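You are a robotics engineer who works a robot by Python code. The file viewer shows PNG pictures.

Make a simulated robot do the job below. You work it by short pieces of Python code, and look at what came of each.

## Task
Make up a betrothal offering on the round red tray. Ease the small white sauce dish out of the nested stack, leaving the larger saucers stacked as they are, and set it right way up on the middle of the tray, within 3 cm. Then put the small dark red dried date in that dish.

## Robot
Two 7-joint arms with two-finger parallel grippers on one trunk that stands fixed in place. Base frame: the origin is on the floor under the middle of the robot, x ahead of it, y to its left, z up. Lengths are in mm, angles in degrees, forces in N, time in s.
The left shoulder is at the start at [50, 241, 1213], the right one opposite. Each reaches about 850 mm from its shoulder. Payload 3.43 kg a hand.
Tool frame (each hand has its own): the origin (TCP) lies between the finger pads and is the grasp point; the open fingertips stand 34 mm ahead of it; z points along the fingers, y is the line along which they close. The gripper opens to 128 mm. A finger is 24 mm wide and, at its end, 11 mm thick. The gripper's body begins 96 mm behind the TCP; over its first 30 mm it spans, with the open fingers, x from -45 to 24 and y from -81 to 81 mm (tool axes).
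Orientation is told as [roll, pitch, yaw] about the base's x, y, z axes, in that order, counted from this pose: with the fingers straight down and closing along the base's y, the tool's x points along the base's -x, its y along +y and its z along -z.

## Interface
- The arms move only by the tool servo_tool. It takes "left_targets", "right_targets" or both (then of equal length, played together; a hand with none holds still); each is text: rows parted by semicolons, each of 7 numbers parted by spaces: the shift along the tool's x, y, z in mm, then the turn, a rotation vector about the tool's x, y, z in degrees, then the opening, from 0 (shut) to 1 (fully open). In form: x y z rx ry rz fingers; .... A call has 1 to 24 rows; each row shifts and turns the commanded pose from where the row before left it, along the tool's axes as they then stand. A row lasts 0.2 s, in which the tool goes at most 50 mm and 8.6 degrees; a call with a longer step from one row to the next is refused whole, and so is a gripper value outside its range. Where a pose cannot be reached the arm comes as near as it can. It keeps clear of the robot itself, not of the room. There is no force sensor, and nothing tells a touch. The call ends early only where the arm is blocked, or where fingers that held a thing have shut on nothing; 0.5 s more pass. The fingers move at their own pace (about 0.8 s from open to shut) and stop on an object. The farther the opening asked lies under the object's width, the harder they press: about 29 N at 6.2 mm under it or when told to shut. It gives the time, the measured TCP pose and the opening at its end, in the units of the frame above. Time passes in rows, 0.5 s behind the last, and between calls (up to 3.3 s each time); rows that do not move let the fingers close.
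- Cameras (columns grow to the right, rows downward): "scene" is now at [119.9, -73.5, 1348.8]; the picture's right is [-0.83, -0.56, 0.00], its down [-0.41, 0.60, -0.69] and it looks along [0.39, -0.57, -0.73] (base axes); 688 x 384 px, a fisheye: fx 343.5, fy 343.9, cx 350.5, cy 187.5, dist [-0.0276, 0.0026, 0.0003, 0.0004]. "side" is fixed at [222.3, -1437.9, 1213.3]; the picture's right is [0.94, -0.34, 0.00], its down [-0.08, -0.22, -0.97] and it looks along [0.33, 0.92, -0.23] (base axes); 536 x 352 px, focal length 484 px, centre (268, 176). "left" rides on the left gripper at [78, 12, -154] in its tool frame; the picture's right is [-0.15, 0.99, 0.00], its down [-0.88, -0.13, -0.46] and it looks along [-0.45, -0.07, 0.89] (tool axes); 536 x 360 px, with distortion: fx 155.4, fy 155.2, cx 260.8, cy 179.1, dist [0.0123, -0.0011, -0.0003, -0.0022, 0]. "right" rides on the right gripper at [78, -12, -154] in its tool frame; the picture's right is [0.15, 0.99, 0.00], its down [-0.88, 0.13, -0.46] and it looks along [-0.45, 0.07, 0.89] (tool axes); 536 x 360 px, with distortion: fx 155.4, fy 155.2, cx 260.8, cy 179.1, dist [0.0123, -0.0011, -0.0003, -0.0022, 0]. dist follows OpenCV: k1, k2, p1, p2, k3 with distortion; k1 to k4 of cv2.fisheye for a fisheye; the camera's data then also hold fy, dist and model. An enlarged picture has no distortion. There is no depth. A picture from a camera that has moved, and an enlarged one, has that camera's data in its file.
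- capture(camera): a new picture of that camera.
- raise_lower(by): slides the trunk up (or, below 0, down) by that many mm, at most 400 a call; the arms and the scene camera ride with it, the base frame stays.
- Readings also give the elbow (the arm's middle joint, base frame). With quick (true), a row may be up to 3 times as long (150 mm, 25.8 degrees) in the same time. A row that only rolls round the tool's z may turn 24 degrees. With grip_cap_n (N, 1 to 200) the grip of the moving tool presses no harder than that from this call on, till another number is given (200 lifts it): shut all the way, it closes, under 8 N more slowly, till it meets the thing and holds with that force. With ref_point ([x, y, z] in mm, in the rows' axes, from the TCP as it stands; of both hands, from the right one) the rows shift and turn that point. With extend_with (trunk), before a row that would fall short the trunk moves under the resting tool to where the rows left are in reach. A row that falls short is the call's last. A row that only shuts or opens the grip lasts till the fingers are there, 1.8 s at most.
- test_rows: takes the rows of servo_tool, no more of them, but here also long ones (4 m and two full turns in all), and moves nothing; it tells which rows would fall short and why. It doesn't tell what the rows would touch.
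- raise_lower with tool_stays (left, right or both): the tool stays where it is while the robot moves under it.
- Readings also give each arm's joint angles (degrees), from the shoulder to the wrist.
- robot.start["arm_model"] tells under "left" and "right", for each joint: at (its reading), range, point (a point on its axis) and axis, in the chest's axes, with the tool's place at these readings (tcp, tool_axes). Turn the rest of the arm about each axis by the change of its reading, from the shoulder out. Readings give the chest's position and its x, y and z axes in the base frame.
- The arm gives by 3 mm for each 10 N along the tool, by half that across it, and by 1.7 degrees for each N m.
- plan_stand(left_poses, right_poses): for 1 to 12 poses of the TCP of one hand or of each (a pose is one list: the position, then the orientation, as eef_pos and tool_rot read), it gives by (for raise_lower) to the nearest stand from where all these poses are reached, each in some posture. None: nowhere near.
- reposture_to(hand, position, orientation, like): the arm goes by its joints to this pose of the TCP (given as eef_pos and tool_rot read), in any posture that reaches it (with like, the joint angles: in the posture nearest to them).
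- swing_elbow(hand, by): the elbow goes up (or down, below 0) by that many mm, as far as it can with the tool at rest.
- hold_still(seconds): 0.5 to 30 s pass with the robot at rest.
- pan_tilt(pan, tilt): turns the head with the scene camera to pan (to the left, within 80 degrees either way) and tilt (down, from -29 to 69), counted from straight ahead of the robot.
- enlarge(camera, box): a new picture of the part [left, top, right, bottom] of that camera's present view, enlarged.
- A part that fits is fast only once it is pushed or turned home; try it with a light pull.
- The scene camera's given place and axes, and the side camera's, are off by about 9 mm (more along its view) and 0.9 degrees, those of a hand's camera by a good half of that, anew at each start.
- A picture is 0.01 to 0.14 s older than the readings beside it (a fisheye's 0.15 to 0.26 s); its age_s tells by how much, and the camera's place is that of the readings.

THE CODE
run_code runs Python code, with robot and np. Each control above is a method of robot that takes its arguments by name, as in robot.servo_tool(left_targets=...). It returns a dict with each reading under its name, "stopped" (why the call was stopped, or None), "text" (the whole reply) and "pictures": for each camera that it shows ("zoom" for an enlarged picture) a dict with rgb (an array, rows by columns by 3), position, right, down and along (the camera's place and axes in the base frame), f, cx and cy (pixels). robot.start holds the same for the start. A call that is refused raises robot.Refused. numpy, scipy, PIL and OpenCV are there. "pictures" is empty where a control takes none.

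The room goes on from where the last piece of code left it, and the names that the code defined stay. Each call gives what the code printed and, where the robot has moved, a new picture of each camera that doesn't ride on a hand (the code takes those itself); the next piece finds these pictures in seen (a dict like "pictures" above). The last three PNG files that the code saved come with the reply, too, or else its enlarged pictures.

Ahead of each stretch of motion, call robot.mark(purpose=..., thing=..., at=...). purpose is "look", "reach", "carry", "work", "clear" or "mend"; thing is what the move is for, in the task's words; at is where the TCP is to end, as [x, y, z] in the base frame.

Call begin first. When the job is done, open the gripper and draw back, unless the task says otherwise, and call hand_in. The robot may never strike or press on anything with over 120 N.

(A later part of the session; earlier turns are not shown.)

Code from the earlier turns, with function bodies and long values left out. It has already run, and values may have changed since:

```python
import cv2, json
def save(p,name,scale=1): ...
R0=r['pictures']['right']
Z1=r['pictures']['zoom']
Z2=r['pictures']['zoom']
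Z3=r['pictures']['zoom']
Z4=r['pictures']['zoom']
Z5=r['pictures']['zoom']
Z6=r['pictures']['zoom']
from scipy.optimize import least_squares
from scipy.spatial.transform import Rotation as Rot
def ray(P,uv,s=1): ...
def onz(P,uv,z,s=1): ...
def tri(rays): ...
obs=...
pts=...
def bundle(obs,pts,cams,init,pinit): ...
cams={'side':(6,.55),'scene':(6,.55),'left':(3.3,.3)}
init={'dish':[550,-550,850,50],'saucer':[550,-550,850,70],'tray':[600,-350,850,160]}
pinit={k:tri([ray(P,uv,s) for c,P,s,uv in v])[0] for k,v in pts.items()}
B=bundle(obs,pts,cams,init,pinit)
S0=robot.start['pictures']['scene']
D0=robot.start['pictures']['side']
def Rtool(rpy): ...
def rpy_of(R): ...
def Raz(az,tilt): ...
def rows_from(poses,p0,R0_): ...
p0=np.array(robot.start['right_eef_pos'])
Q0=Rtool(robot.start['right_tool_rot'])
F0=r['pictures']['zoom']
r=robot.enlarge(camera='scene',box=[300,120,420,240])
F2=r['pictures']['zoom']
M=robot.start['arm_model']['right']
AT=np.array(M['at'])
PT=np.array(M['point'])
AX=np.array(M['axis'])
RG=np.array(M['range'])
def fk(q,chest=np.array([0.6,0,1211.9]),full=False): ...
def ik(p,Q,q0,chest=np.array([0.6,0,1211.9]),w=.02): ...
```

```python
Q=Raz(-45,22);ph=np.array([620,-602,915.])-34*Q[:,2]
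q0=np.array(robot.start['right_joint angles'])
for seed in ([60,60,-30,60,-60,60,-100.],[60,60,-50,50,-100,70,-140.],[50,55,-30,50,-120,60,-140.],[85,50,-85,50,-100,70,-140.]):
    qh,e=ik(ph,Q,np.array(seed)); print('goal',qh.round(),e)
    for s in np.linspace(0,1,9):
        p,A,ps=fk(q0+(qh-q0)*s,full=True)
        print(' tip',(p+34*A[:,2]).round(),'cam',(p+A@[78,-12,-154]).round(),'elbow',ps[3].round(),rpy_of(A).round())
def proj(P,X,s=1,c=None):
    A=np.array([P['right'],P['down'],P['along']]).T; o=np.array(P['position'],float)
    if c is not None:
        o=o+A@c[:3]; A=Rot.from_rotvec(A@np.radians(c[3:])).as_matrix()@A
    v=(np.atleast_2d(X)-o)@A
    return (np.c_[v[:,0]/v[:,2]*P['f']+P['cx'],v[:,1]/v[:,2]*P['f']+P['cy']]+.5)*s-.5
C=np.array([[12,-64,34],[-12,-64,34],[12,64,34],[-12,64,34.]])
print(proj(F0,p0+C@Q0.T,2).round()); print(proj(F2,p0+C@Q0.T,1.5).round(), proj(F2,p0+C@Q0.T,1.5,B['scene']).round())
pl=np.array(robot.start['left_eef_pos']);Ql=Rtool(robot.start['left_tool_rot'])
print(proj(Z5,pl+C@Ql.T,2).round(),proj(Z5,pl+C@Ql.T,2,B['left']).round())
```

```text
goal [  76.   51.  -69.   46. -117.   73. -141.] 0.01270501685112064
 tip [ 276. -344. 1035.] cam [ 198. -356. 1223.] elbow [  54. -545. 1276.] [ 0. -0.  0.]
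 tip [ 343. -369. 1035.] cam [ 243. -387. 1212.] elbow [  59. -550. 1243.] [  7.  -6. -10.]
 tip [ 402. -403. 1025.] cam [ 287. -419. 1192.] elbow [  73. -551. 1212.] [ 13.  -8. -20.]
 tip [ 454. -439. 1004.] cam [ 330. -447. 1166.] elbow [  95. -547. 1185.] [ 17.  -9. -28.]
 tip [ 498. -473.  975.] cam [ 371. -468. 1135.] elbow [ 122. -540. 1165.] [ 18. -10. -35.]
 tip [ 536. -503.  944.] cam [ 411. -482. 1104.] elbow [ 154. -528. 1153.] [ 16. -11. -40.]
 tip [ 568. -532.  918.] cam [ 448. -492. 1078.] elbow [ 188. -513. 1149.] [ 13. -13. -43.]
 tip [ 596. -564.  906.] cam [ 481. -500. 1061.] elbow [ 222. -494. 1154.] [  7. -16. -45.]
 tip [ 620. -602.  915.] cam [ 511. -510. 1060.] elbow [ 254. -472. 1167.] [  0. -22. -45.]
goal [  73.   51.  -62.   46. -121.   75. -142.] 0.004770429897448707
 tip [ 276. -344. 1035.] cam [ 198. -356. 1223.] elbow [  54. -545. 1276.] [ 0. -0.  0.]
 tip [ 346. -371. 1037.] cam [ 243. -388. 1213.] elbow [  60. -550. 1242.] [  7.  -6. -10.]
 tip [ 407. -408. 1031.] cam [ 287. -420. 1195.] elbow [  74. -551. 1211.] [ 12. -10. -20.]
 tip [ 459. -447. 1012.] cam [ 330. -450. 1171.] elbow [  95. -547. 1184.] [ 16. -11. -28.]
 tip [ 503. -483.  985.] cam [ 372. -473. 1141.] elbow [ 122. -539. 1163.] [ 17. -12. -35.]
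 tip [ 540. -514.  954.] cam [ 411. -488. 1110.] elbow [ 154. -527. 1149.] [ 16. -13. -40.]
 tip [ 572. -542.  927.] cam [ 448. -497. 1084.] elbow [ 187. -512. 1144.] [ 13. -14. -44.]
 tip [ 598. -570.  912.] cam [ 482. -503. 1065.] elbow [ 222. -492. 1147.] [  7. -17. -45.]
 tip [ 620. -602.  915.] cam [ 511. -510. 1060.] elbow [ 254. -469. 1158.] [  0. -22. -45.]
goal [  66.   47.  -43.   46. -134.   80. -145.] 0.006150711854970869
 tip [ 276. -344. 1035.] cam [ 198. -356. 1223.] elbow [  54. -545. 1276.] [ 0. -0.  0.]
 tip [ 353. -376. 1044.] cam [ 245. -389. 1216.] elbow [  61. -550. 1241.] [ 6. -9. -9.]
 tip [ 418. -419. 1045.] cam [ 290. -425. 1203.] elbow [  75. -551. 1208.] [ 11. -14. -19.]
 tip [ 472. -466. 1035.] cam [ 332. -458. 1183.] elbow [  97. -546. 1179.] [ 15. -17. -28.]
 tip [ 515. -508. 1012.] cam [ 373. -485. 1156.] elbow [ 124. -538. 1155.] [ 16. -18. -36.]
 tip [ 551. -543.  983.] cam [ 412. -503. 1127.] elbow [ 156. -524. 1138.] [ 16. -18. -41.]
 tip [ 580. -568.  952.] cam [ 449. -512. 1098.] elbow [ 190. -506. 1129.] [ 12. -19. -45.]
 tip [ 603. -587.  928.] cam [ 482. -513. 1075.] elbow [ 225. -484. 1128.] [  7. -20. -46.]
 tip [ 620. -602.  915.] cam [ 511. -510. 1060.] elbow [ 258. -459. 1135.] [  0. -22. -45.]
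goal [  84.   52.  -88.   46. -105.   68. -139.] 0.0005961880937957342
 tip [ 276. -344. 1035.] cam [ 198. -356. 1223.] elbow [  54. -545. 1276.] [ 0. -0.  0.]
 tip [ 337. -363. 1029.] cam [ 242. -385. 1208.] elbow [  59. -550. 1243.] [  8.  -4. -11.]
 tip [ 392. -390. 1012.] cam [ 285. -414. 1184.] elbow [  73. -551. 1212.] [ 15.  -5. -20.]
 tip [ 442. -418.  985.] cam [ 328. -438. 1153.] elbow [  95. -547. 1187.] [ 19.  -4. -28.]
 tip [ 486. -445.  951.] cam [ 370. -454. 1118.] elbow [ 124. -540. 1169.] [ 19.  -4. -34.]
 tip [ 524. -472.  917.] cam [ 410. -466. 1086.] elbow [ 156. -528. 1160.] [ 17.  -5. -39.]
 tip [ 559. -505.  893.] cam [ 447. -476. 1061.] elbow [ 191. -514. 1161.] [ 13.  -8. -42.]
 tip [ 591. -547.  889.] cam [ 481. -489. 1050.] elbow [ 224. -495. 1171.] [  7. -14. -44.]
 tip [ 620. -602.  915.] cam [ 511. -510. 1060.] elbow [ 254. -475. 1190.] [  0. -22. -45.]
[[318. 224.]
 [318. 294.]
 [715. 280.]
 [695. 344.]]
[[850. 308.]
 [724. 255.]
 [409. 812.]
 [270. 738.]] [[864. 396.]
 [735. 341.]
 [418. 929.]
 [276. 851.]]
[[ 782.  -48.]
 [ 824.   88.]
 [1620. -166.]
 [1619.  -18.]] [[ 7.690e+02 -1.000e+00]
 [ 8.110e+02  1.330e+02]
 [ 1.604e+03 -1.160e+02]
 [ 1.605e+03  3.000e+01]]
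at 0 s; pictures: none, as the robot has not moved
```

```python
def bundle(obs,pts,cams,init,pinit,known=[]):
    names=list(obs);pn=list(pts);cn=list(cams)
    RO={k:[(c,P,[ray(P,uv,s) for uv in l]) for c,P,s,l in v] for k,v in obs.items()}
    RP={k:[(c,P,ray(P,uv,s)) for c,P,s,uv in v] for k,v in pts.items()}
    RK=[(c,P,ray(P,uv,s),X,sg) for c,P,s,uv,X,sg in known]
    def corr(x,c,P,o,d):
        i=cn.index(c); q=x[6*i:6*i+6]
        A=np.array([P['right'],P['down'],P['along']]).T
        return o+A@q[:3], Rot.from_rotvec(A@np.radians(q[3:])).apply(d)
    def res(x):
        r=[]
        for i,c in enumerate(cn): r+=list(x[6*i:6*i+3]/cams[c][0])+list(x[6*i+3:6*i+6]/cams[c][1])
        j=6*len(cn)
        for k in names:
            cx,cy,cz,R=x[j:j+4];j+=4
            for c,P,l in RO[k]:
                o,D=corr(x,c,P,l[0][0],np.array([a[1] for a in l]))
                p=o+D*((cz-o[2])/D[:,2])[:,None]
                v=p[:,:2]-[cx,cy];n=np.linalg.norm(v,axis=1);e=n-R;v/=n[:,None]
                w=1/np.sqrt(1+((v*D[:,:2]).sum(1)/D[:,2])**2)
                r+=list(e*w/(1.5 if k=='tray' else .6))
        for k in pn:
            p=x[j:j+3];j+=3
            for c,P,(o,d) in RP[k]:
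                o,d=corr(x,c,P,o,d); r+=list(np.cross(p-o,d)/0.8)
        for c,P,(o,d),X,sg in RK:
            o,d=corr(x,c,P,o,d); r+=list(np.cross(X-o,d)/sg)
        return np.array(r)
    x0=np.r_[np.zeros(6*len(cn)),np.concatenate([init[k] for k in names]),np.concatenate([pinit[k] for k in pn])]
    s=least_squares(res,x0); x=s.x
    sd=np.sqrt(np.diag(np.linalg.inv(s.jac.T@s.jac)))
    out={}
    for i,c in enumerate(cn): print(c,x[6*i:6*i+6].round(2)); out[c]=x[6*i:6*i+6]
    j=6*len(cn)
    for k in names: print(k,x[j:j+4].round(1),sd[j:j+4].round(1));out[k]=x[j:j+4];j+=4
    for k in pn: print(k,x[j:j+3].round(1),sd[j:j+3].round(1));out[k]=x[j:j+3];j+=3
    print('rms',np.sqrt(np.mean(s.fun**2)))
    if known: print('known res',np.linalg.norm(s.fun[-3*len(known):].reshape(-1,3),axis=1).round(1))
    return out
F1=robot.enlarge(camera='side',box=[85,70,175,160])['pictures']['zoom']
CR=p0+C@Q0.T;CL=pl+C@Ql.T
known=[('right',F0,2,(309,217),CR[0],.6),('right',F0,2,(310,284),CR[1],.6),('right',F0,2,(703,277),CR[2],.6),('right',F0,2,(683,339),CR[3],.6),
('left',Z5,2,(722,20),CL[0],.7),('left',Z5,2,(764,152),CL[1],.7),
('scene',F2,1.5,(881,353),CR[0],1),('scene',F2,1.5,(754,302),CR[1],1),('scene',F2,1.5,(417,892),CR[2],1),
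('side',F1,2,(441,641),p0+Q0@[0,-73,34],1),('side',F1,2,(668,299),pl+Ql@[0,-73,34],1.3)]
cams={'side':(7,.6),'scene':(7,.6),'left':(4,.35),'right':(4,.35)}
B=bundle(obs,pts,cams,init,pinit,known)
```

```text
side [ 5.34 -1.09  5.98 -0.    0.33  0.37]
scene [ 2.01 -7.75 11.18  0.21 -0.64  0.07]
left [ 8.86 -8.1   2.28  0.73 -0.05 -0.39]
right [ 3.05  1.96 -2.04 -0.07  0.12 -0.46]
dish [ 620.6 -592.5  842.7   55.6] [1.9 2.2 1.4 0.3]
saucer [ 620.4 -592.7  837.9   74.5] [1.9 2.2 1.4 0.4]
tray [ 676.4 -351.6  838.9  178.2] [1.9 1.6 1.5 0.8]
date [ 528.7 -599.3  808.3] [1.7 2.3 1.6]
fl1 [ 681.9 -283.5  803.1] [1.9 1.6 1.7]
fl2 [ 690.2 -341.1  804. ] [2.  1.7 1.7]
fl3 [ 708.4 -373.1  803.9] [2.1 1.9 1.7]
rms 0.5912878199269398
known res [0.4 1.3 1.  0.1 0.6 0.4 1.  0.7 1.5 1.3 0.6]
at 0 s; pictures: 023_zoom.png
```

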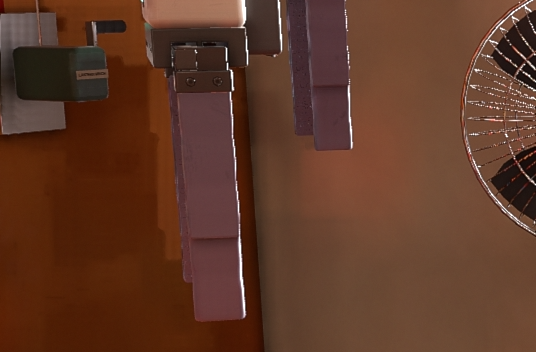

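```python
AZ=-45;TL=21
QG=Raz(AZ,TL);u=np.array([np.cos(np.radians(AZ)),np.sin(np.radians(AZ)),0])
ph=np.array([620.6,-592.5,895.])+7*u-34*QG[:,2]
qh,e=ik(ph,QG,np.array([60,60,-45,50,-105,70,-140.]));print(qh.round(),e)
for s in np.linspace(0,1,9):
    p,A,ps=fk(q0+(qh-q0)*s,full=True); print((p+A@[0,-70,34]).round(),(p+A@[0,70,34]).round())
robot.mark(purpose='reach',thing='small white sauce dish',at=ph.round(1).tolist())
st=robot.reposture_to(hand='right',position=ph.round(1).tolist(),orientation=[0,-TL,AZ],like=qh.round(1).tolist())
print(st['text'])
H1=robot.capture(camera='right')['pictures']['right'];save(H1,'h1.png',2)
H2=robot.enlarge(camera='right',box=[175,95,345,209])['pictures']['zoom'];save(H2,'h2.png',2)
H3=robot.enlarge(camera='side',box=[245,200,375,285])['pictures']['zoom'];save(H3,'h3.png',2)
```

```text
[  71.   47.  -58.   40. -124.   74. -144.] 0.007462642704986946
[ 276. -414. 1035.] [ 276. -274. 1035.]
[ 339. -441. 1030.] [ 362. -304. 1048.]
[ 394. -476. 1016.] [ 436. -346. 1048.]
[ 440. -513.  992.] [ 498. -392. 1033.]
[ 478. -545.  960.] [ 549. -433. 1004.]
[ 510. -573.  927.] [ 592. -467.  967.]
[ 536. -597.  900.] [ 626. -494.  931.]
[ 558. -621.  887.] [ 654. -520.  905.]
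[ 576. -647.  895.] [ 675. -548.  895.]
t: 3.4
left_eef_pos: [371.4, -23.2, 1127.3]
left_tool_rot: [-0.1, 0.0, 0.0]
left_finger_gap: 128.0
left_joint angles: [110.7, 9.3, -85.1, 94.4, -68.9, 96.2, -92.8]
left_elbow: [338.9, 269.8, 1321.5]
right_eef_pos: [616.8, -589.4, 926.0]
right_tool_rot: [0.1, -20.9, -45.0]
right_finger_gap: 128.2
right_joint angles: [70.7, 46.8, -57.7, 39.9, -124.1, 73.8, -144.3]
right_elbow: [266.3, -455.9, 1147.8]
trunk travel left (down, up): [-384.0, 17.0]
chest position: [0.7, 0.0, 1211.9]
chest axes: [[1.0, 0.0, -0.0001], [0.0, 1.0, 0.0], [0.0001, 0.0, 1.0]]
head pan, tilt: [-55.8, 46.6]
at 3 s; pictures: scene, side, h1.png, h2.png, h3.png
```

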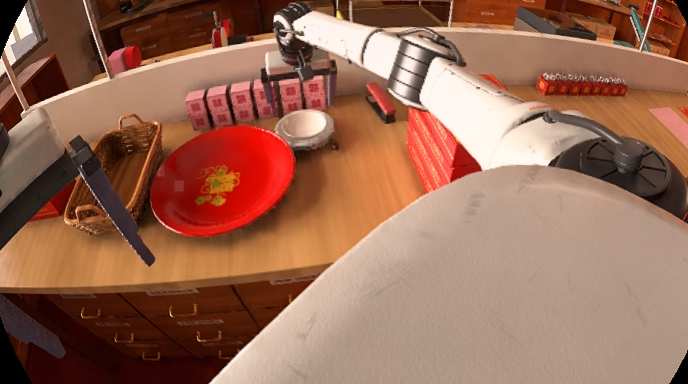

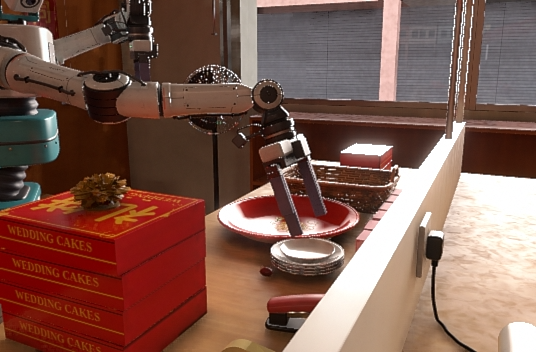

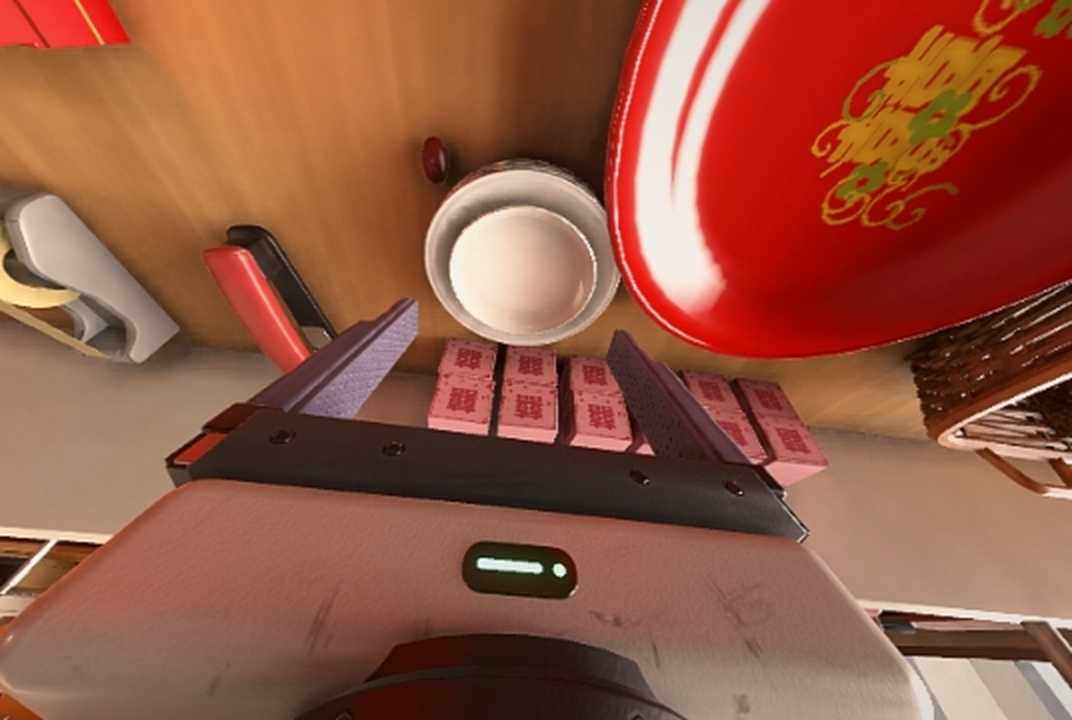

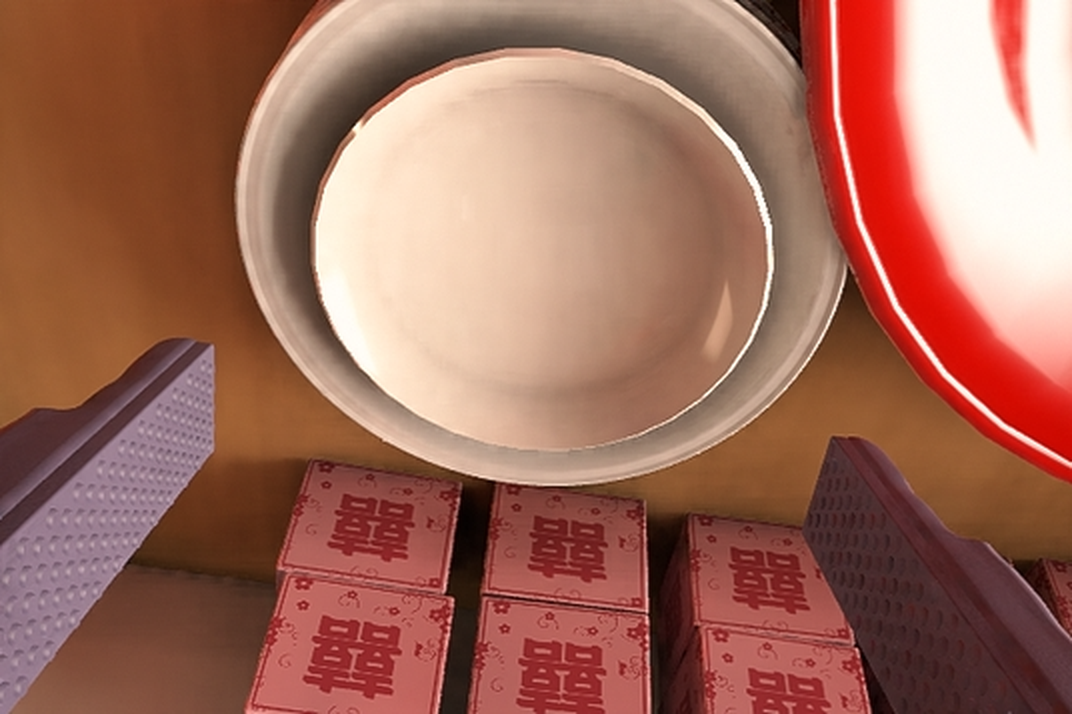

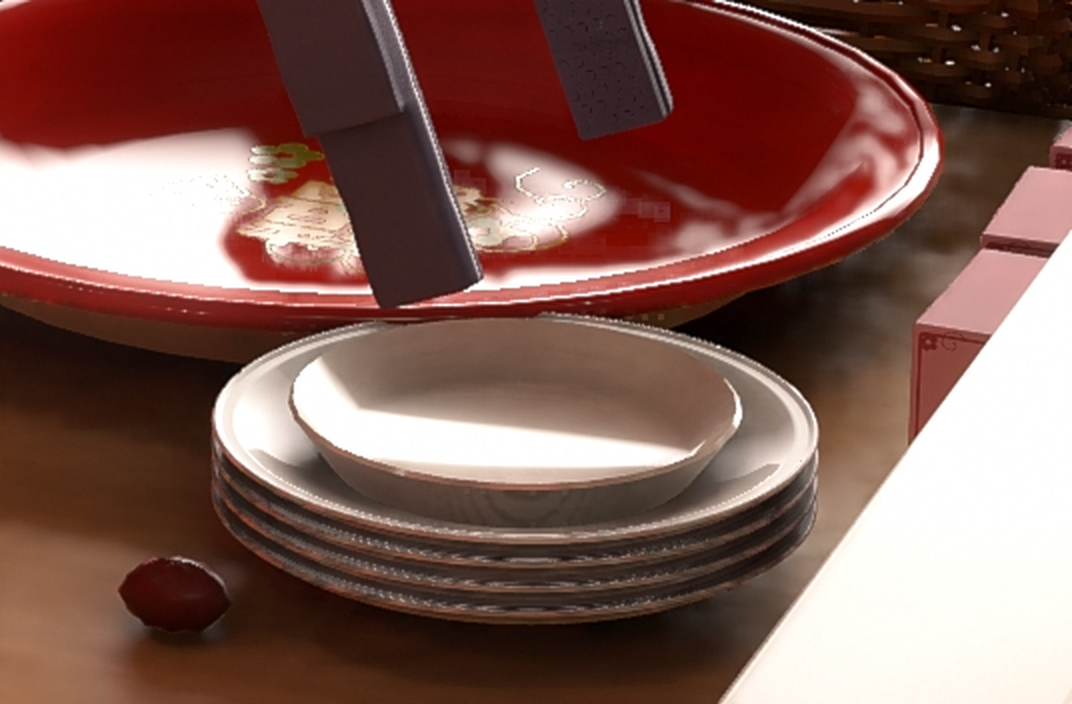

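```python
H4=robot.enlarge(camera='scene',box=[250,70,365,170])['pictures']['zoom'];save(H4,'h4.png',1.5)
H5=robot.enlarge(camera='right',box=[180,52,270,112])['pictures']['zoom'];save(H5,'h5.png',2)
H6=robot.enlarge(camera='right',box=[266,0,536,182])['pictures']['zoom'];save(H6,'h6.png',2)
print(H4['position'],H4['along'])
```

```text
[ 120.   -73.5 1348.7] [ 0.3854 -0.5681 -0.7272]
at 3 s; pictures: h4.png, h5.png, h6.png
```

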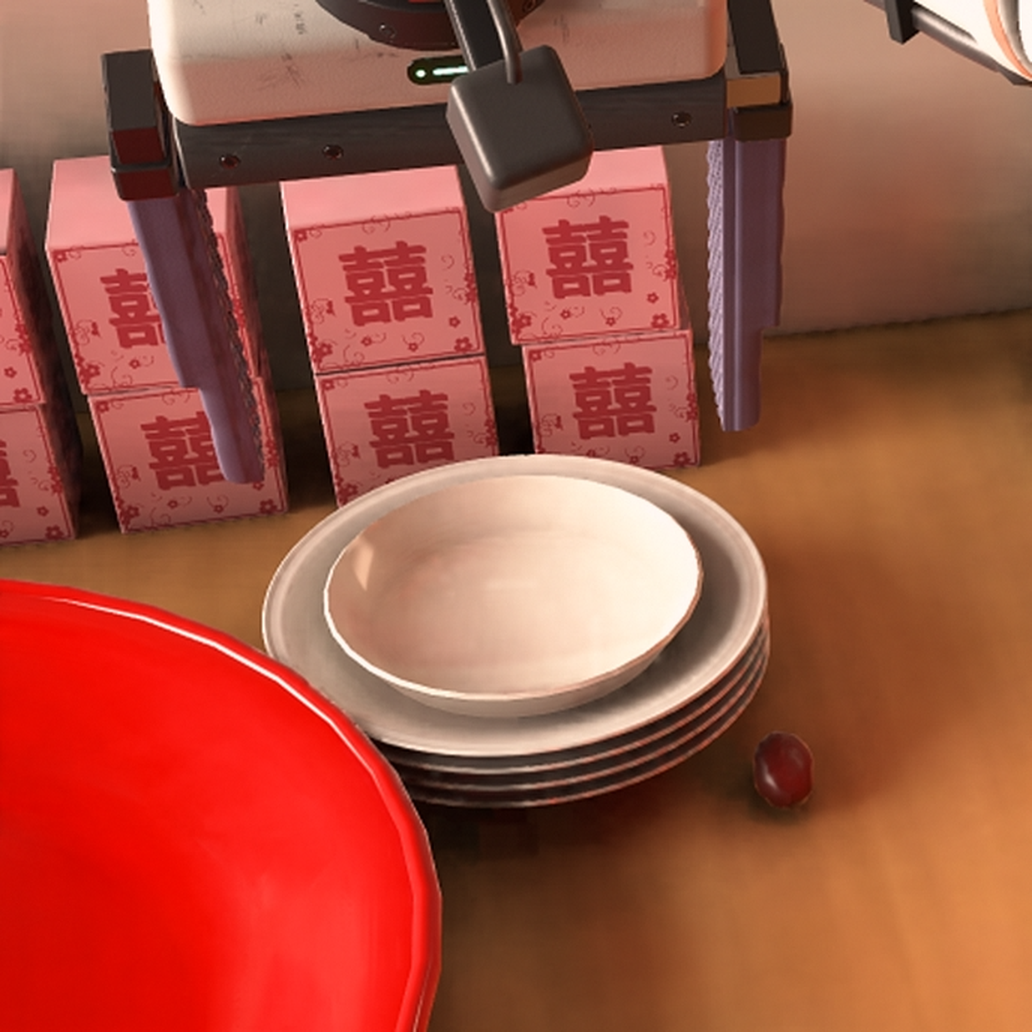

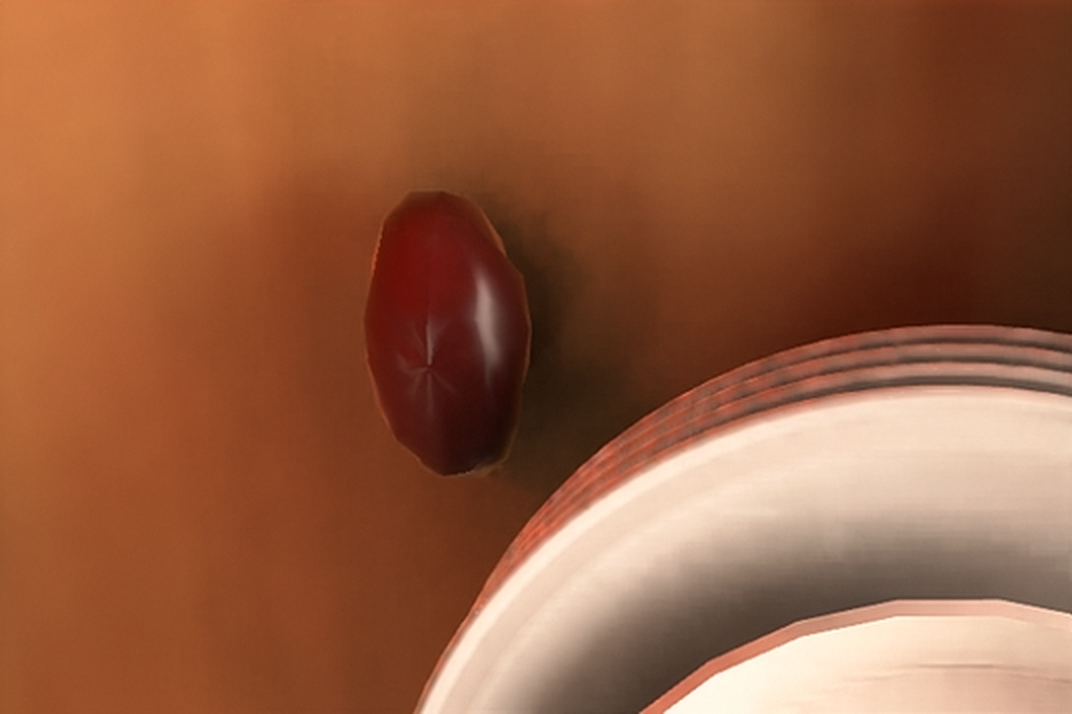

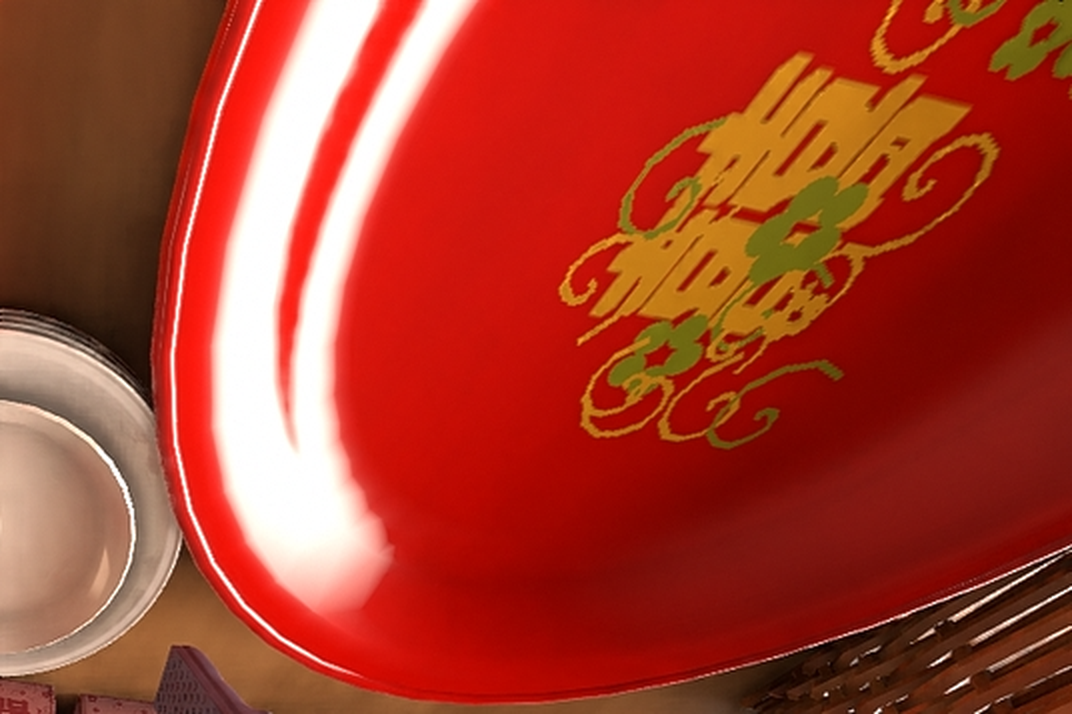

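```python
obs['dish']+= [('right',H2,2,[(310,240),(330,160),(385,98),(450,60),(535,48),(620,62),(700,107),(755,180),(774,255),(755,335),(700,400),(620,440),(555,450),(470,438),(390,396),(330,320)]),
 ('scene',H4,1.5,[(323,600),(350,540),(420,497),(540,475),(640,497),(690,540),(702,580),(670,638),(600,680),(500,700),(410,688),(345,650)])]
obs['saucer']+=[('right',H2,2,[(235,200),(255,100),(300,32),(250,290),(310,380),(420,457),(555,485),(680,460),(780,390),(835,300),(770,28)]),
 ('scene',H4,1.5,[(261,620),(295,545),(400,478),(540,454),(660,474),(740,525),(767,590),(730,670),(620,735),(490,757),(400,746)])]
obs['tray']+=[('right',H6,2,[(222,5),(175,170),(151,350),(170,500),(225,608),(320,675),(480,703),(700,680),(900,615),(1060,550)])]
pts['date']+=[('right',H5,2,(447,333)),('scene',H4,1.5,(783,769))]
pts['fl2']+=[('right',H6,2,(804,231))];pts['fl3']+=[('right',H6,2,(658,357))]
pts['pk1']=[('right',H2,2,(309,459)),('scene',H4,1.5,(701,465))]
pts['pk2']=[('right',H2,2,(648,612)),('scene',H4,1.5,(313,372))]
pts['pk3']=[('right',H2,2,(482,594)),('scene',H4,1.5,(485,353)),('left',Z2,2,(409,673))]
pts['pk4']=[('right',H2,2,(690,513)),('scene',H4,1.5,(288,512))]
p1=np.array(st['right_eef_pos']);Q1=Rtool(st['right_tool_rot']);C1=p1+C@Q1.T
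known+=[('right',H2,2,(214,344),C1[0],.6),('right',H2,2,(215,450),C1[1],.6),('right',H2,2,(833,436),C1[2],.6),('right',H2,2,(803,532),C1[3],.6),
('side',H3,2,(581,140),C1[2],.6),('side',H3,2,(666,119),C1[3],.6),('side',H3,2,(484,277),C1[1],.8),
('scene',H4,1.5,(722,431),C1[0],.7),('scene',H4,1.5,(264,480),C1[2],.7)]
pinit={k:tri([ray(P,uv,s) for c,P,s,uv in v])[0] for k,v in pts.items()}
init={k:B[k] for k in obs}
B=bundle(obs,pts,cams,init,pinit,known)
print(H2['position'],p1+Q1@[78,-12,-154], R0['position'],p0+Q0@[78,-12,-154])
def cP(P,c):
    A=np.array([P['right'],P['down'],P['along']]).T; o=np.array(P['position'],float)+A@c[:3]
    A=Rot.from_rotvec(A@np.radians(c[3:])).as_matrix()@A
    return dict(P,position=o,right=A[:,0],down=A[:,1],along=A[:,2])
for uv in [(428,191),(460,475),(363,325),(532,325)]: print(onz(cP(H5,B['right']),uv,B['date'][2],2).round(1))
```

```text
side [ 7.01 -1.22  1.77 -0.02  0.32  0.3 ]
scene [ 1.77 -6.44 12.26  0.41 -0.6   0.16]
left [ 8.61 -8.42  3.77  0.6  -0.18 -0.41]
right [ 3.39  2.43 -2.16  0.46  0.14 -0.49]
dish [ 622.  -595.   842.7   55.7] [0.3 0.3 0.3 0.1]
saucer [ 621.7 -595.1  837.9   74.6] [0.3 0.3 0.4 0.2]
tray [ 677.7 -353.9  838.8  178.7] [0.7 0.6 0.6 0.4]
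date [ 529.8 -601.9  808.3] [0.5 0.7 0.7]
fl1 [ 683.1 -285.5  803. ] [0.9 0.8 0.9]
fl2 [ 691.5 -343.1  804. ] [0.8 0.7 0.8]
fl3 [ 710.1 -375.7  804. ] [0.9 0.8 0.9]
pk1 [ 656.4 -727.2  797.8] [2.7 3.7 3.6]
pk2 [ 735.8 -634.9  853.7] [4.  3.  3.4]
pk3 [ 700.4 -676.   852.1] [2.3 2.6 2.3]
pk4 [ 751.3 -626.2  800.9] [3.2 2.3 3. ]
rms 0.6723067163836086
known res [2.1 3.8 1.6 2.7 0.9 0.8 1.2 0.9 1.3 1.2 0.8 3.2 2.1 2.1 1.1 0.7 1.4 0.5
 0.9 1.5]
[ 518.  -507.7 1044.9] [ 517.75781024 -507.70846026 1042.02214005] [ 197.4 -355.3 1223.5] [ 197.9 -356.  1223.5]
[ 519.2 -593.3  808.3]
[ 540.8 -612.1  808.3]
[ 523.5 -609.3  808.3]
[ 534.9 -593.4  808.3]
at 3 s; pictures: none, as the robot has not moved
```

```python
for P,p,Q in ((F0,p0,Q0),(H2,p1,Q1),(H6,p1,Q1),(Z5,pl,Ql)):
    print((Q.T@(P['position']-p)).round(1),(Q.T@P['right']).round(4),(Q.T@P['down']).round(4),(Q.T@P['along']).round(4))
print(fk(np.array(st['right_joint angles']))[0],p1,ph)
MA=Q0.T@np.array([F0['right'],F0['down'],F0['along']]).T
def tie(P,p,Q):
    A=Q@MA; P['position']=p+Q@[78,-12,-154];P['right'],P['down'],P['along']=A.T
tie(F0,p0,Q0)
for P in (H1,H2,H5,H6): tie(P,p1,Q1)
kn=[(c,P,s,uv,X,(3 if (P is F1 or P is F2) else sg)) for c,P,s,uv,X,sg in known]
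B=bundle(obs,pts,cams,init,pinit,kn)
print(proj(H2,C1,2,B['right']).round(), proj(H3,C1,2,B['side']).round(), proj(H4,C1,1.5,B['scene']).round())
```

```text
[  78.5  -11.3 -154. ] [ 0.1459  0.9893 -0.0011] [-0.88    0.1294 -0.457 ] [-0.452   0.0677  0.8894]
[  76.8  -11.8 -156.6] [1.473e-01 9.890e-01 8.000e-04] [-0.8794  0.1313 -0.4577] [-0.4528  0.0667  0.8891]
[  76.8  -11.8 -156.6] [1.473e-01 9.890e-01 8.000e-04] [-0.8794  0.1313 -0.4577] [-0.4528  0.0667  0.8891]
[  77.2    7.9 -154.6] [-0.1446  0.9895 -0.0029] [-0.8803 -0.1299 -0.4563] [-0.4518 -0.0633  0.8898]
[ 617.29904627 -589.64920997  925.83637468] [ 616.8 -589.4  926. ] [ 616.93399762 -588.83399762  926.7417345 ]
side [ 5.31 -2.05  2.19 -0.08  0.4   0.24]
scene [ 1.05 -8.25 11.59  0.25 -0.55  0.09]
left [ 8.4  -8.3   3.89  0.64 -0.12 -0.41]
right [ 3.74  2.68 -3.44  0.19  0.1  -0.54]
dish [ 621.9 -594.3  842.2   55.6] [0.3 0.3 0.4 0.1]
saucer [ 621.6 -594.5  837.4   74.5] [0.3 0.3 0.4 0.2]
tray [ 677.8 -353.6  838.2  178.7] [0.7 0.6 0.6 0.5]
date [ 529.9 -601.3  807.8] [0.5 0.7 0.7]
fl1 [ 683.4 -285.1  802.3] [1.  0.9 0.9]
fl2 [ 691.7 -342.8  803.2] [0.8 0.8 0.8]
fl3 [ 710.3 -375.4  803.2] [0.9 0.8 0.9]
pk1 [ 657.  -727.4  796.3] [2.8 3.8 3.7]
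pk2 [ 736.4 -634.8  852.5] [4.1 3.1 3.5]
pk3 [ 700.5 -675.5  851.3] [2.3 2.7 2.3]
pk4 [ 752.2 -626.3  799.4] [3.3 2.3 3.1]
rms 0.5523193125820386
known res [1.4 1.2 1.  0.2 0.9 0.7 0.6 0.4 0.5 0.6 0.7 1.1 0.7 0.9 1.6 0.8 1.  1.1
 0.2 1.6]
[[217. 343.]
 [216. 452.]
 [831. 435.]
 [799. 535.]] [[396. 297.]
 [488. 276.]
 [581. 138.]
 [664. 118.]] [[722. 431.]
 [709. 363.]
 [268. 480.]
 [260. 410.]]
at 3 s; pictures: none, as the robot has not moved
```

```python
def pose(st): return np.array(st['right_eef_pos']),Rtool(st['right_tool_rot'])
def ease(n):
    t=np.arange(1,n+1)/n; return t*t*(3-2*t)
def slerp(A,Bm,s): return A@Rot.from_rotvec(Rot.from_matrix(A.T@Bm).as_rotvec()*s).as_matrix()
def brief(st): print(st['stopped'],{k:v for k,v in st.items() if k.startswith('right') or k in('t','chest position')})
dc=np.r_[B['dish'][:2],0]
def tcp_for_corner(c,Q): return np.array(c)-Q@[12,0,34]
pa=tcp_for_corner(dc-3.5*u+[0,0,846],QG)
cp,cQ=ph.round(1),QG
pg=tcp_for_corner(dc-3.5*u+[0,0,836.3],QG)
robot.mark(purpose='reach',thing='small white sauce dish',at=pg.round(1).tolist())
st=robot.servo_tool(right_targets=rows_from([(cp+(pa-cp)*s,QG,118/128) for s in ease(4)],cp,cQ))
brief(st);print(pa);cp=pa
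G1=robot.enlarge(camera='right',box=[185,100,335,200])['pictures']['zoom'];save(G1,'g1.png',2)
G2=robot.enlarge(camera='side',box=[262,222,352,281])['pictures']['zoom'];save(G2,'g2.png',2)
G3=robot.enlarge(camera='scene',box=[250,70,365,170])['pictures']['zoom'];save(G3,'g3.png',1.5)
p2,Q2=pose(st);tie(G1,p2,Q2)
g=st['right_finger_gap']/2;C2=p2+(C*[1,g/64,1])@Q2.T
print(proj(G1,C2,2,B['right']).round(), proj(G2,C2,2,B['side']).round(), proj(G3,C2,1.5,B['scene']).round())
```

```text
None {'t': 4.7, 'right_eef_pos': [619.0, -590.0, 879.9], 'right_tool_rot': [0.1, -20.9, -44.9], 'right_finger_gap': 118.2, 'right_joint angles': [67.9, 43.4, -58.2, 33.0, -123.5, 67.5, -146.2], 'right_elbow': [274.7, -443.1, 1132.6], "right joints allow a turn about the tool's z of": [330.0, -20.0], 'chest position': [0.6, 0.0, 1211.9]}
[ 618.76528844 -591.15613877  882.0421499 ]
[[201. 359.]
 [199. 483.]
 [847. 456.]
 [812. 570.]] [[393. 422.]
 [523. 395.]
 [634. 186.]
 [754. 160.]] [[709. 563.]
 [697. 496.]
 [308. 610.]
 [300. 541.]]
at 5 s; pictures: scene, side, g1.png, g2.png, g3.png
```

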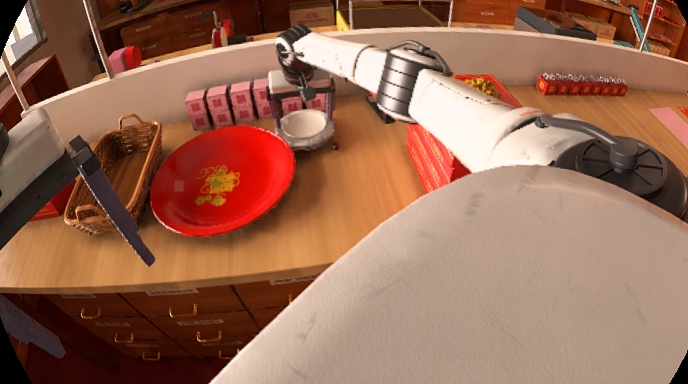

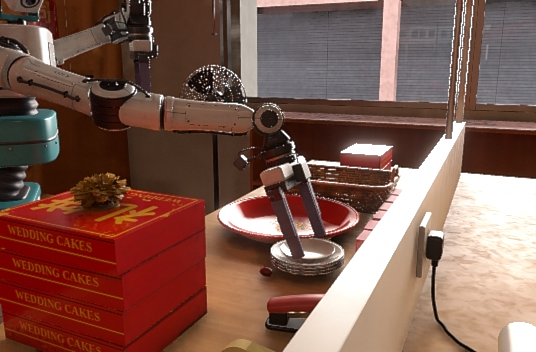

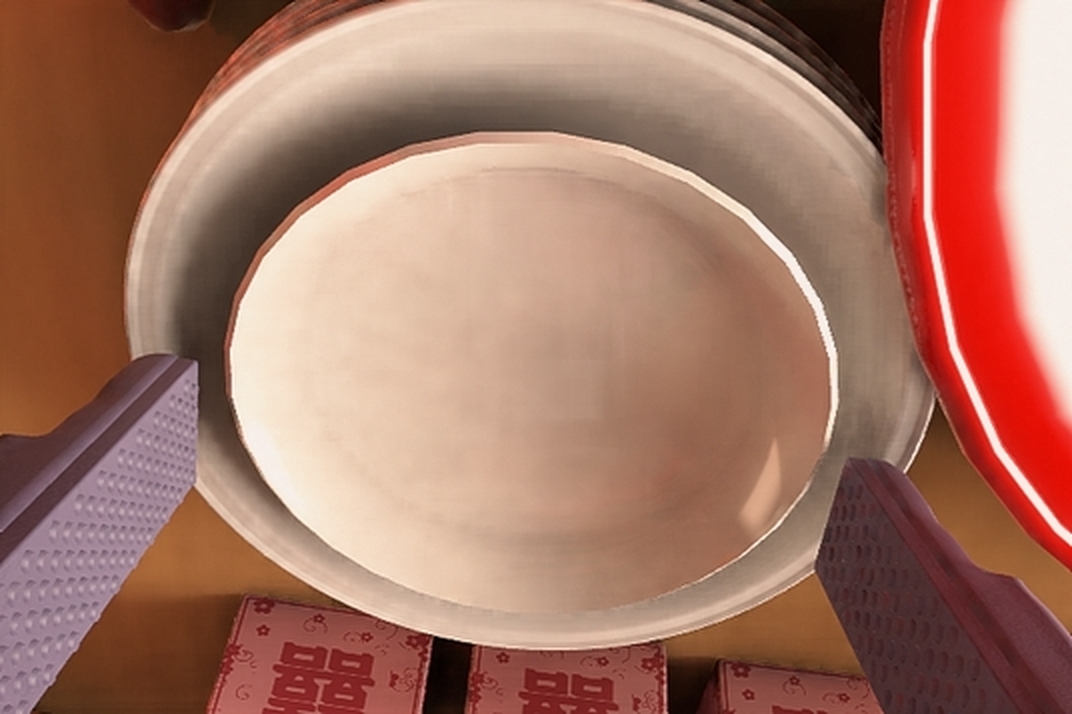

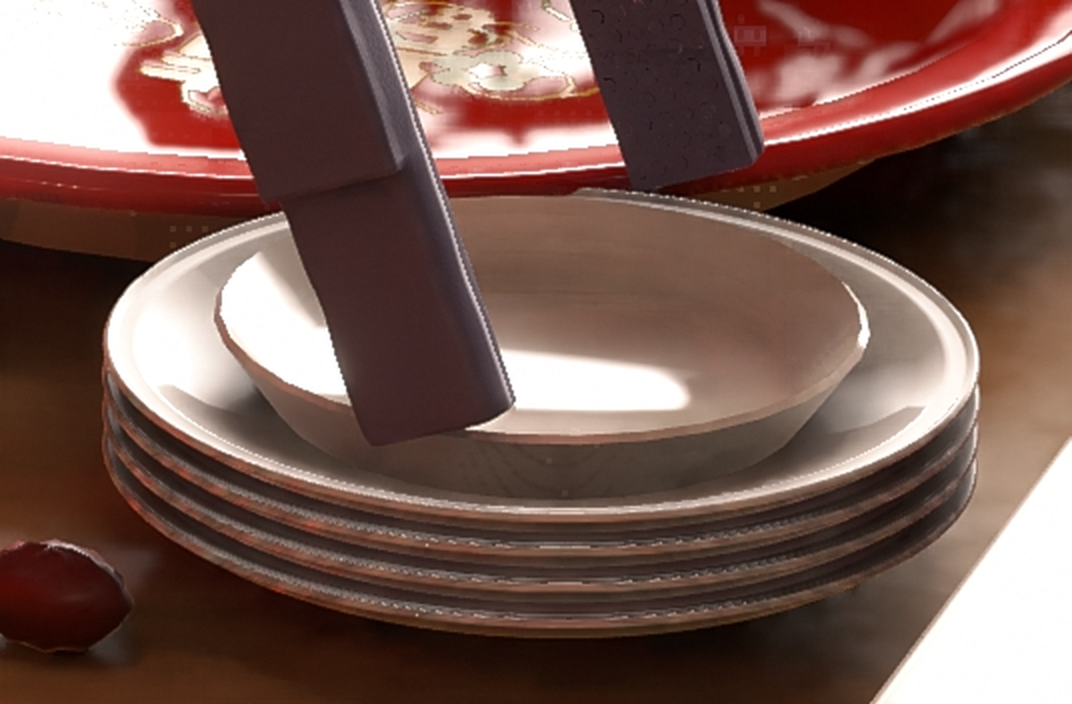

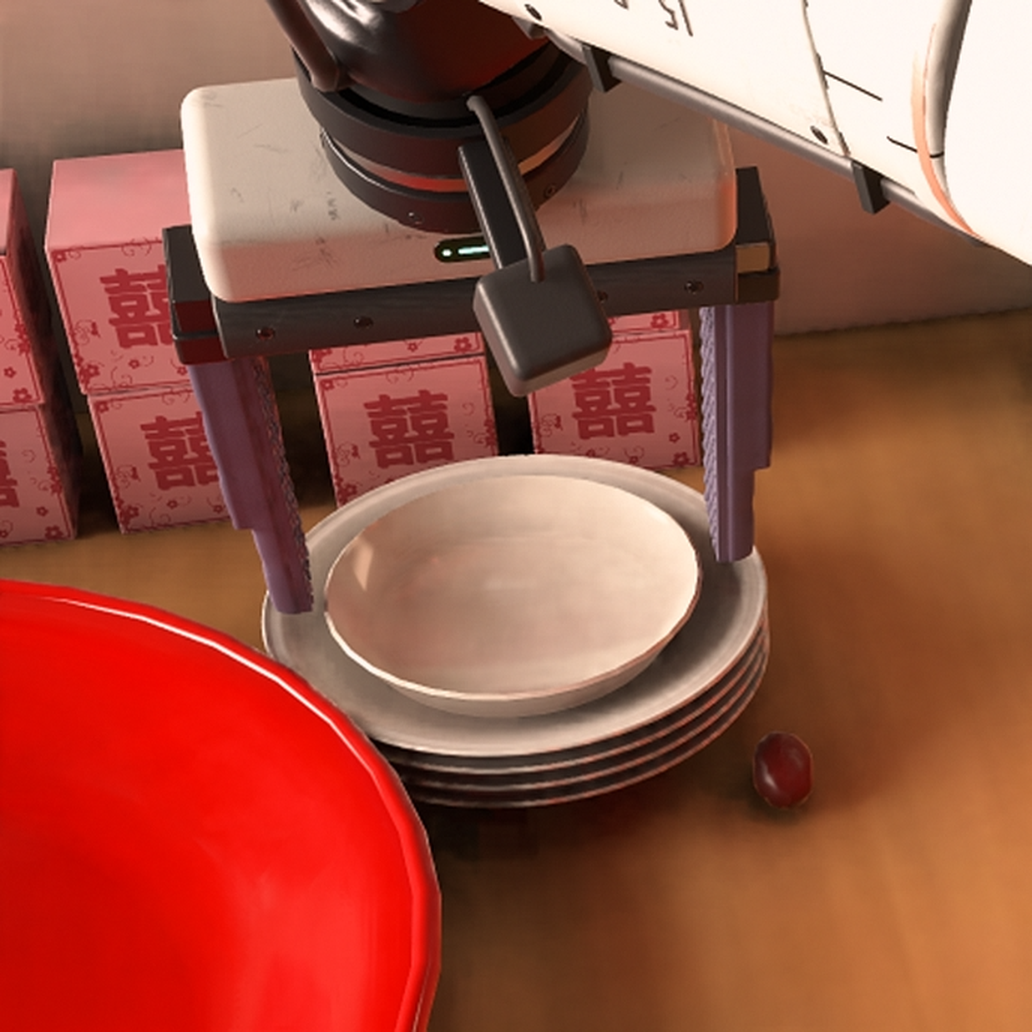

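```python
def circ_res(P,s,l,c):
    R_=[ray(P,uv,s) for uv in l];o=R_[0][0];D=np.array([a[1] for a in R_])
    p=o+D*((c[2]-o[2])/D[:,2])[:,None];v=p[:,:2]-c[:2];n=np.linalg.norm(v,axis=1);v/=n[:,None]
    return (n-c[3])/np.sqrt(1+((v*D[:,:2]).sum(1)/D[:,2])**2)
gl=[(224,365),(245,270),(295,207),(370,160),(480,132),(560,132),(680,168),(770,228),(820,295),(839,380),(820,465),(760,542),(670,593),(555,612),(430,595),(330,545),(260,470)]
def f(t):
    P=cP(G1,B['right']);P['position']=P['position']+t
    r=list(circ_res(P,2,gl,B['dish'])*.5)
    for P,s,uv,X in [(cP(G2,B['side']),2,(636,191),C2[2]),(cP(G2,B['side']),2,(755,163),C2[3]),(cP(G3,B['scene']),1.5,(717,562),C2[0]),(cP(G3,B['scene']),1.5,(313,611),C2[2])]:
        o,d=ray(P,uv,s);r+=list(np.cross(X+t-o,d))
    return np.array(r)
s=least_squares(f,np.zeros(3));print(s.x,s.fun.round(1))
v=QG[:,1]
c=(C2[0]+C2[2])/2+s.x-B['dish'][:3];print('corner rel dish: radial,lateral,z',c@u,c@v,c[2])
s2=least_squares(lambda t:circ_res(cP(G1,B['right']),2,gl,np.r_[B['dish'][:3]-t,55.6]),np.zeros(3));c=(C2[0]+C2[2])/2+s2.x-B['dish'][:3];print('hand only',c@u,c@v,c[2])
# dish foot
def ff(x):
    c=np.r_[B['dish'][:2],x]
    return np.r_[circ_res(cP(H4,B['scene']),1.5,[(510,717),(580,708),(440,712),(625,686)],c),circ_res(cP(Z6,B['side']),2,[(365,358),(860,375),(420,392),(800,405)],c)]
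s3=least_squares(ff,[825,43]);print('foot',s3.x,s3.fun)
```

```text
[-0.6944634  -1.54245342 -0.37645579] [ 0.2  0.2  0.1 -0.  -0.1 -0.1 -0.3 -0.1 -0.  -0.2 -0.2 -0.2 -0.1 -0.2
 -0.   0.  -0.1  0.  -0.2 -0.4  0.2 -0.2 -0.2 -0.4  0.4 -0.8  0.5  0.4
  0.1]
corner rel dish: radial,lateral,z -3.6149582524314483 -0.5373149865932164 1.2649183539182332
hand only -3.850285312358789 -0.24131767196045997 1.5331682275524372
foot [828.37451589  46.98869621] [-0.45814002  0.39395041  0.29658302 -0.01189396 -0.42887409  0.16654703
 -0.06113337  0.11146567]
at 5 s; pictures: none, as the robot has not moved
```

```python
pg=cp+0.4*v+[0,0,-7.0]
rows=[(cp+(pg-cp)*s,QG,114.5/128) for s in (0.3,0.65,0.9,1)]
st=robot.servo_tool(right_targets=rows_from(rows,cp,QG));cp=pg;brief(st)
G4=robot.enlarge(camera='side',box=[262,222,352,281])['pictures']['zoom'];save(G4,'g4.png',2)
st=robot.servo_tool(right_targets='0 0 0 0 0 0 0',grip_cap_n=12);brief(st)
G5=robot.enlarge(camera='right',box=[185,100,335,200])['pictures']['zoom'];save(G5,'g5.png',2)
G6=robot.enlarge(camera='side',box=[262,222,352,281])['pictures']['zoom'];save(G6,'g6.png',2)
```

```text
None {'t': 5.7, 'right_eef_pos': [619.2, -590.7, 873.8], 'right_tool_rot': [0.1, -20.9, -44.8], 'right_finger_gap': 114.2, 'right_joint angles': [67.6, 42.9, -58.3, 31.9, -123.3, 66.5, -146.6], 'right_elbow': [277.0, -439.6, 1128.9], "right joints allow a turn about the tool's z of": [330.0, -20.0], 'chest position': [0.7, 0.0, 1211.9]}
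None {'t': 6.7, 'right_eef_pos': [619.2, -590.6, 873.6], 'right_tool_rot': [0.0, -20.9, -44.8], 'right_finger_gap': 111.1, 'right_joint angles': [67.6, 42.8, -58.3, 31.8, -123.4, 66.5, -146.7], 'right_elbow': [274.8, -439.8, 1130.2], "right joints allow a turn about the tool's z of": [330.0, -20.0], 'chest position': [0.6, 0.0, 1211.9]}
at 7 s; pictures: scene, side, g4.png, g5.png, g6.png
```

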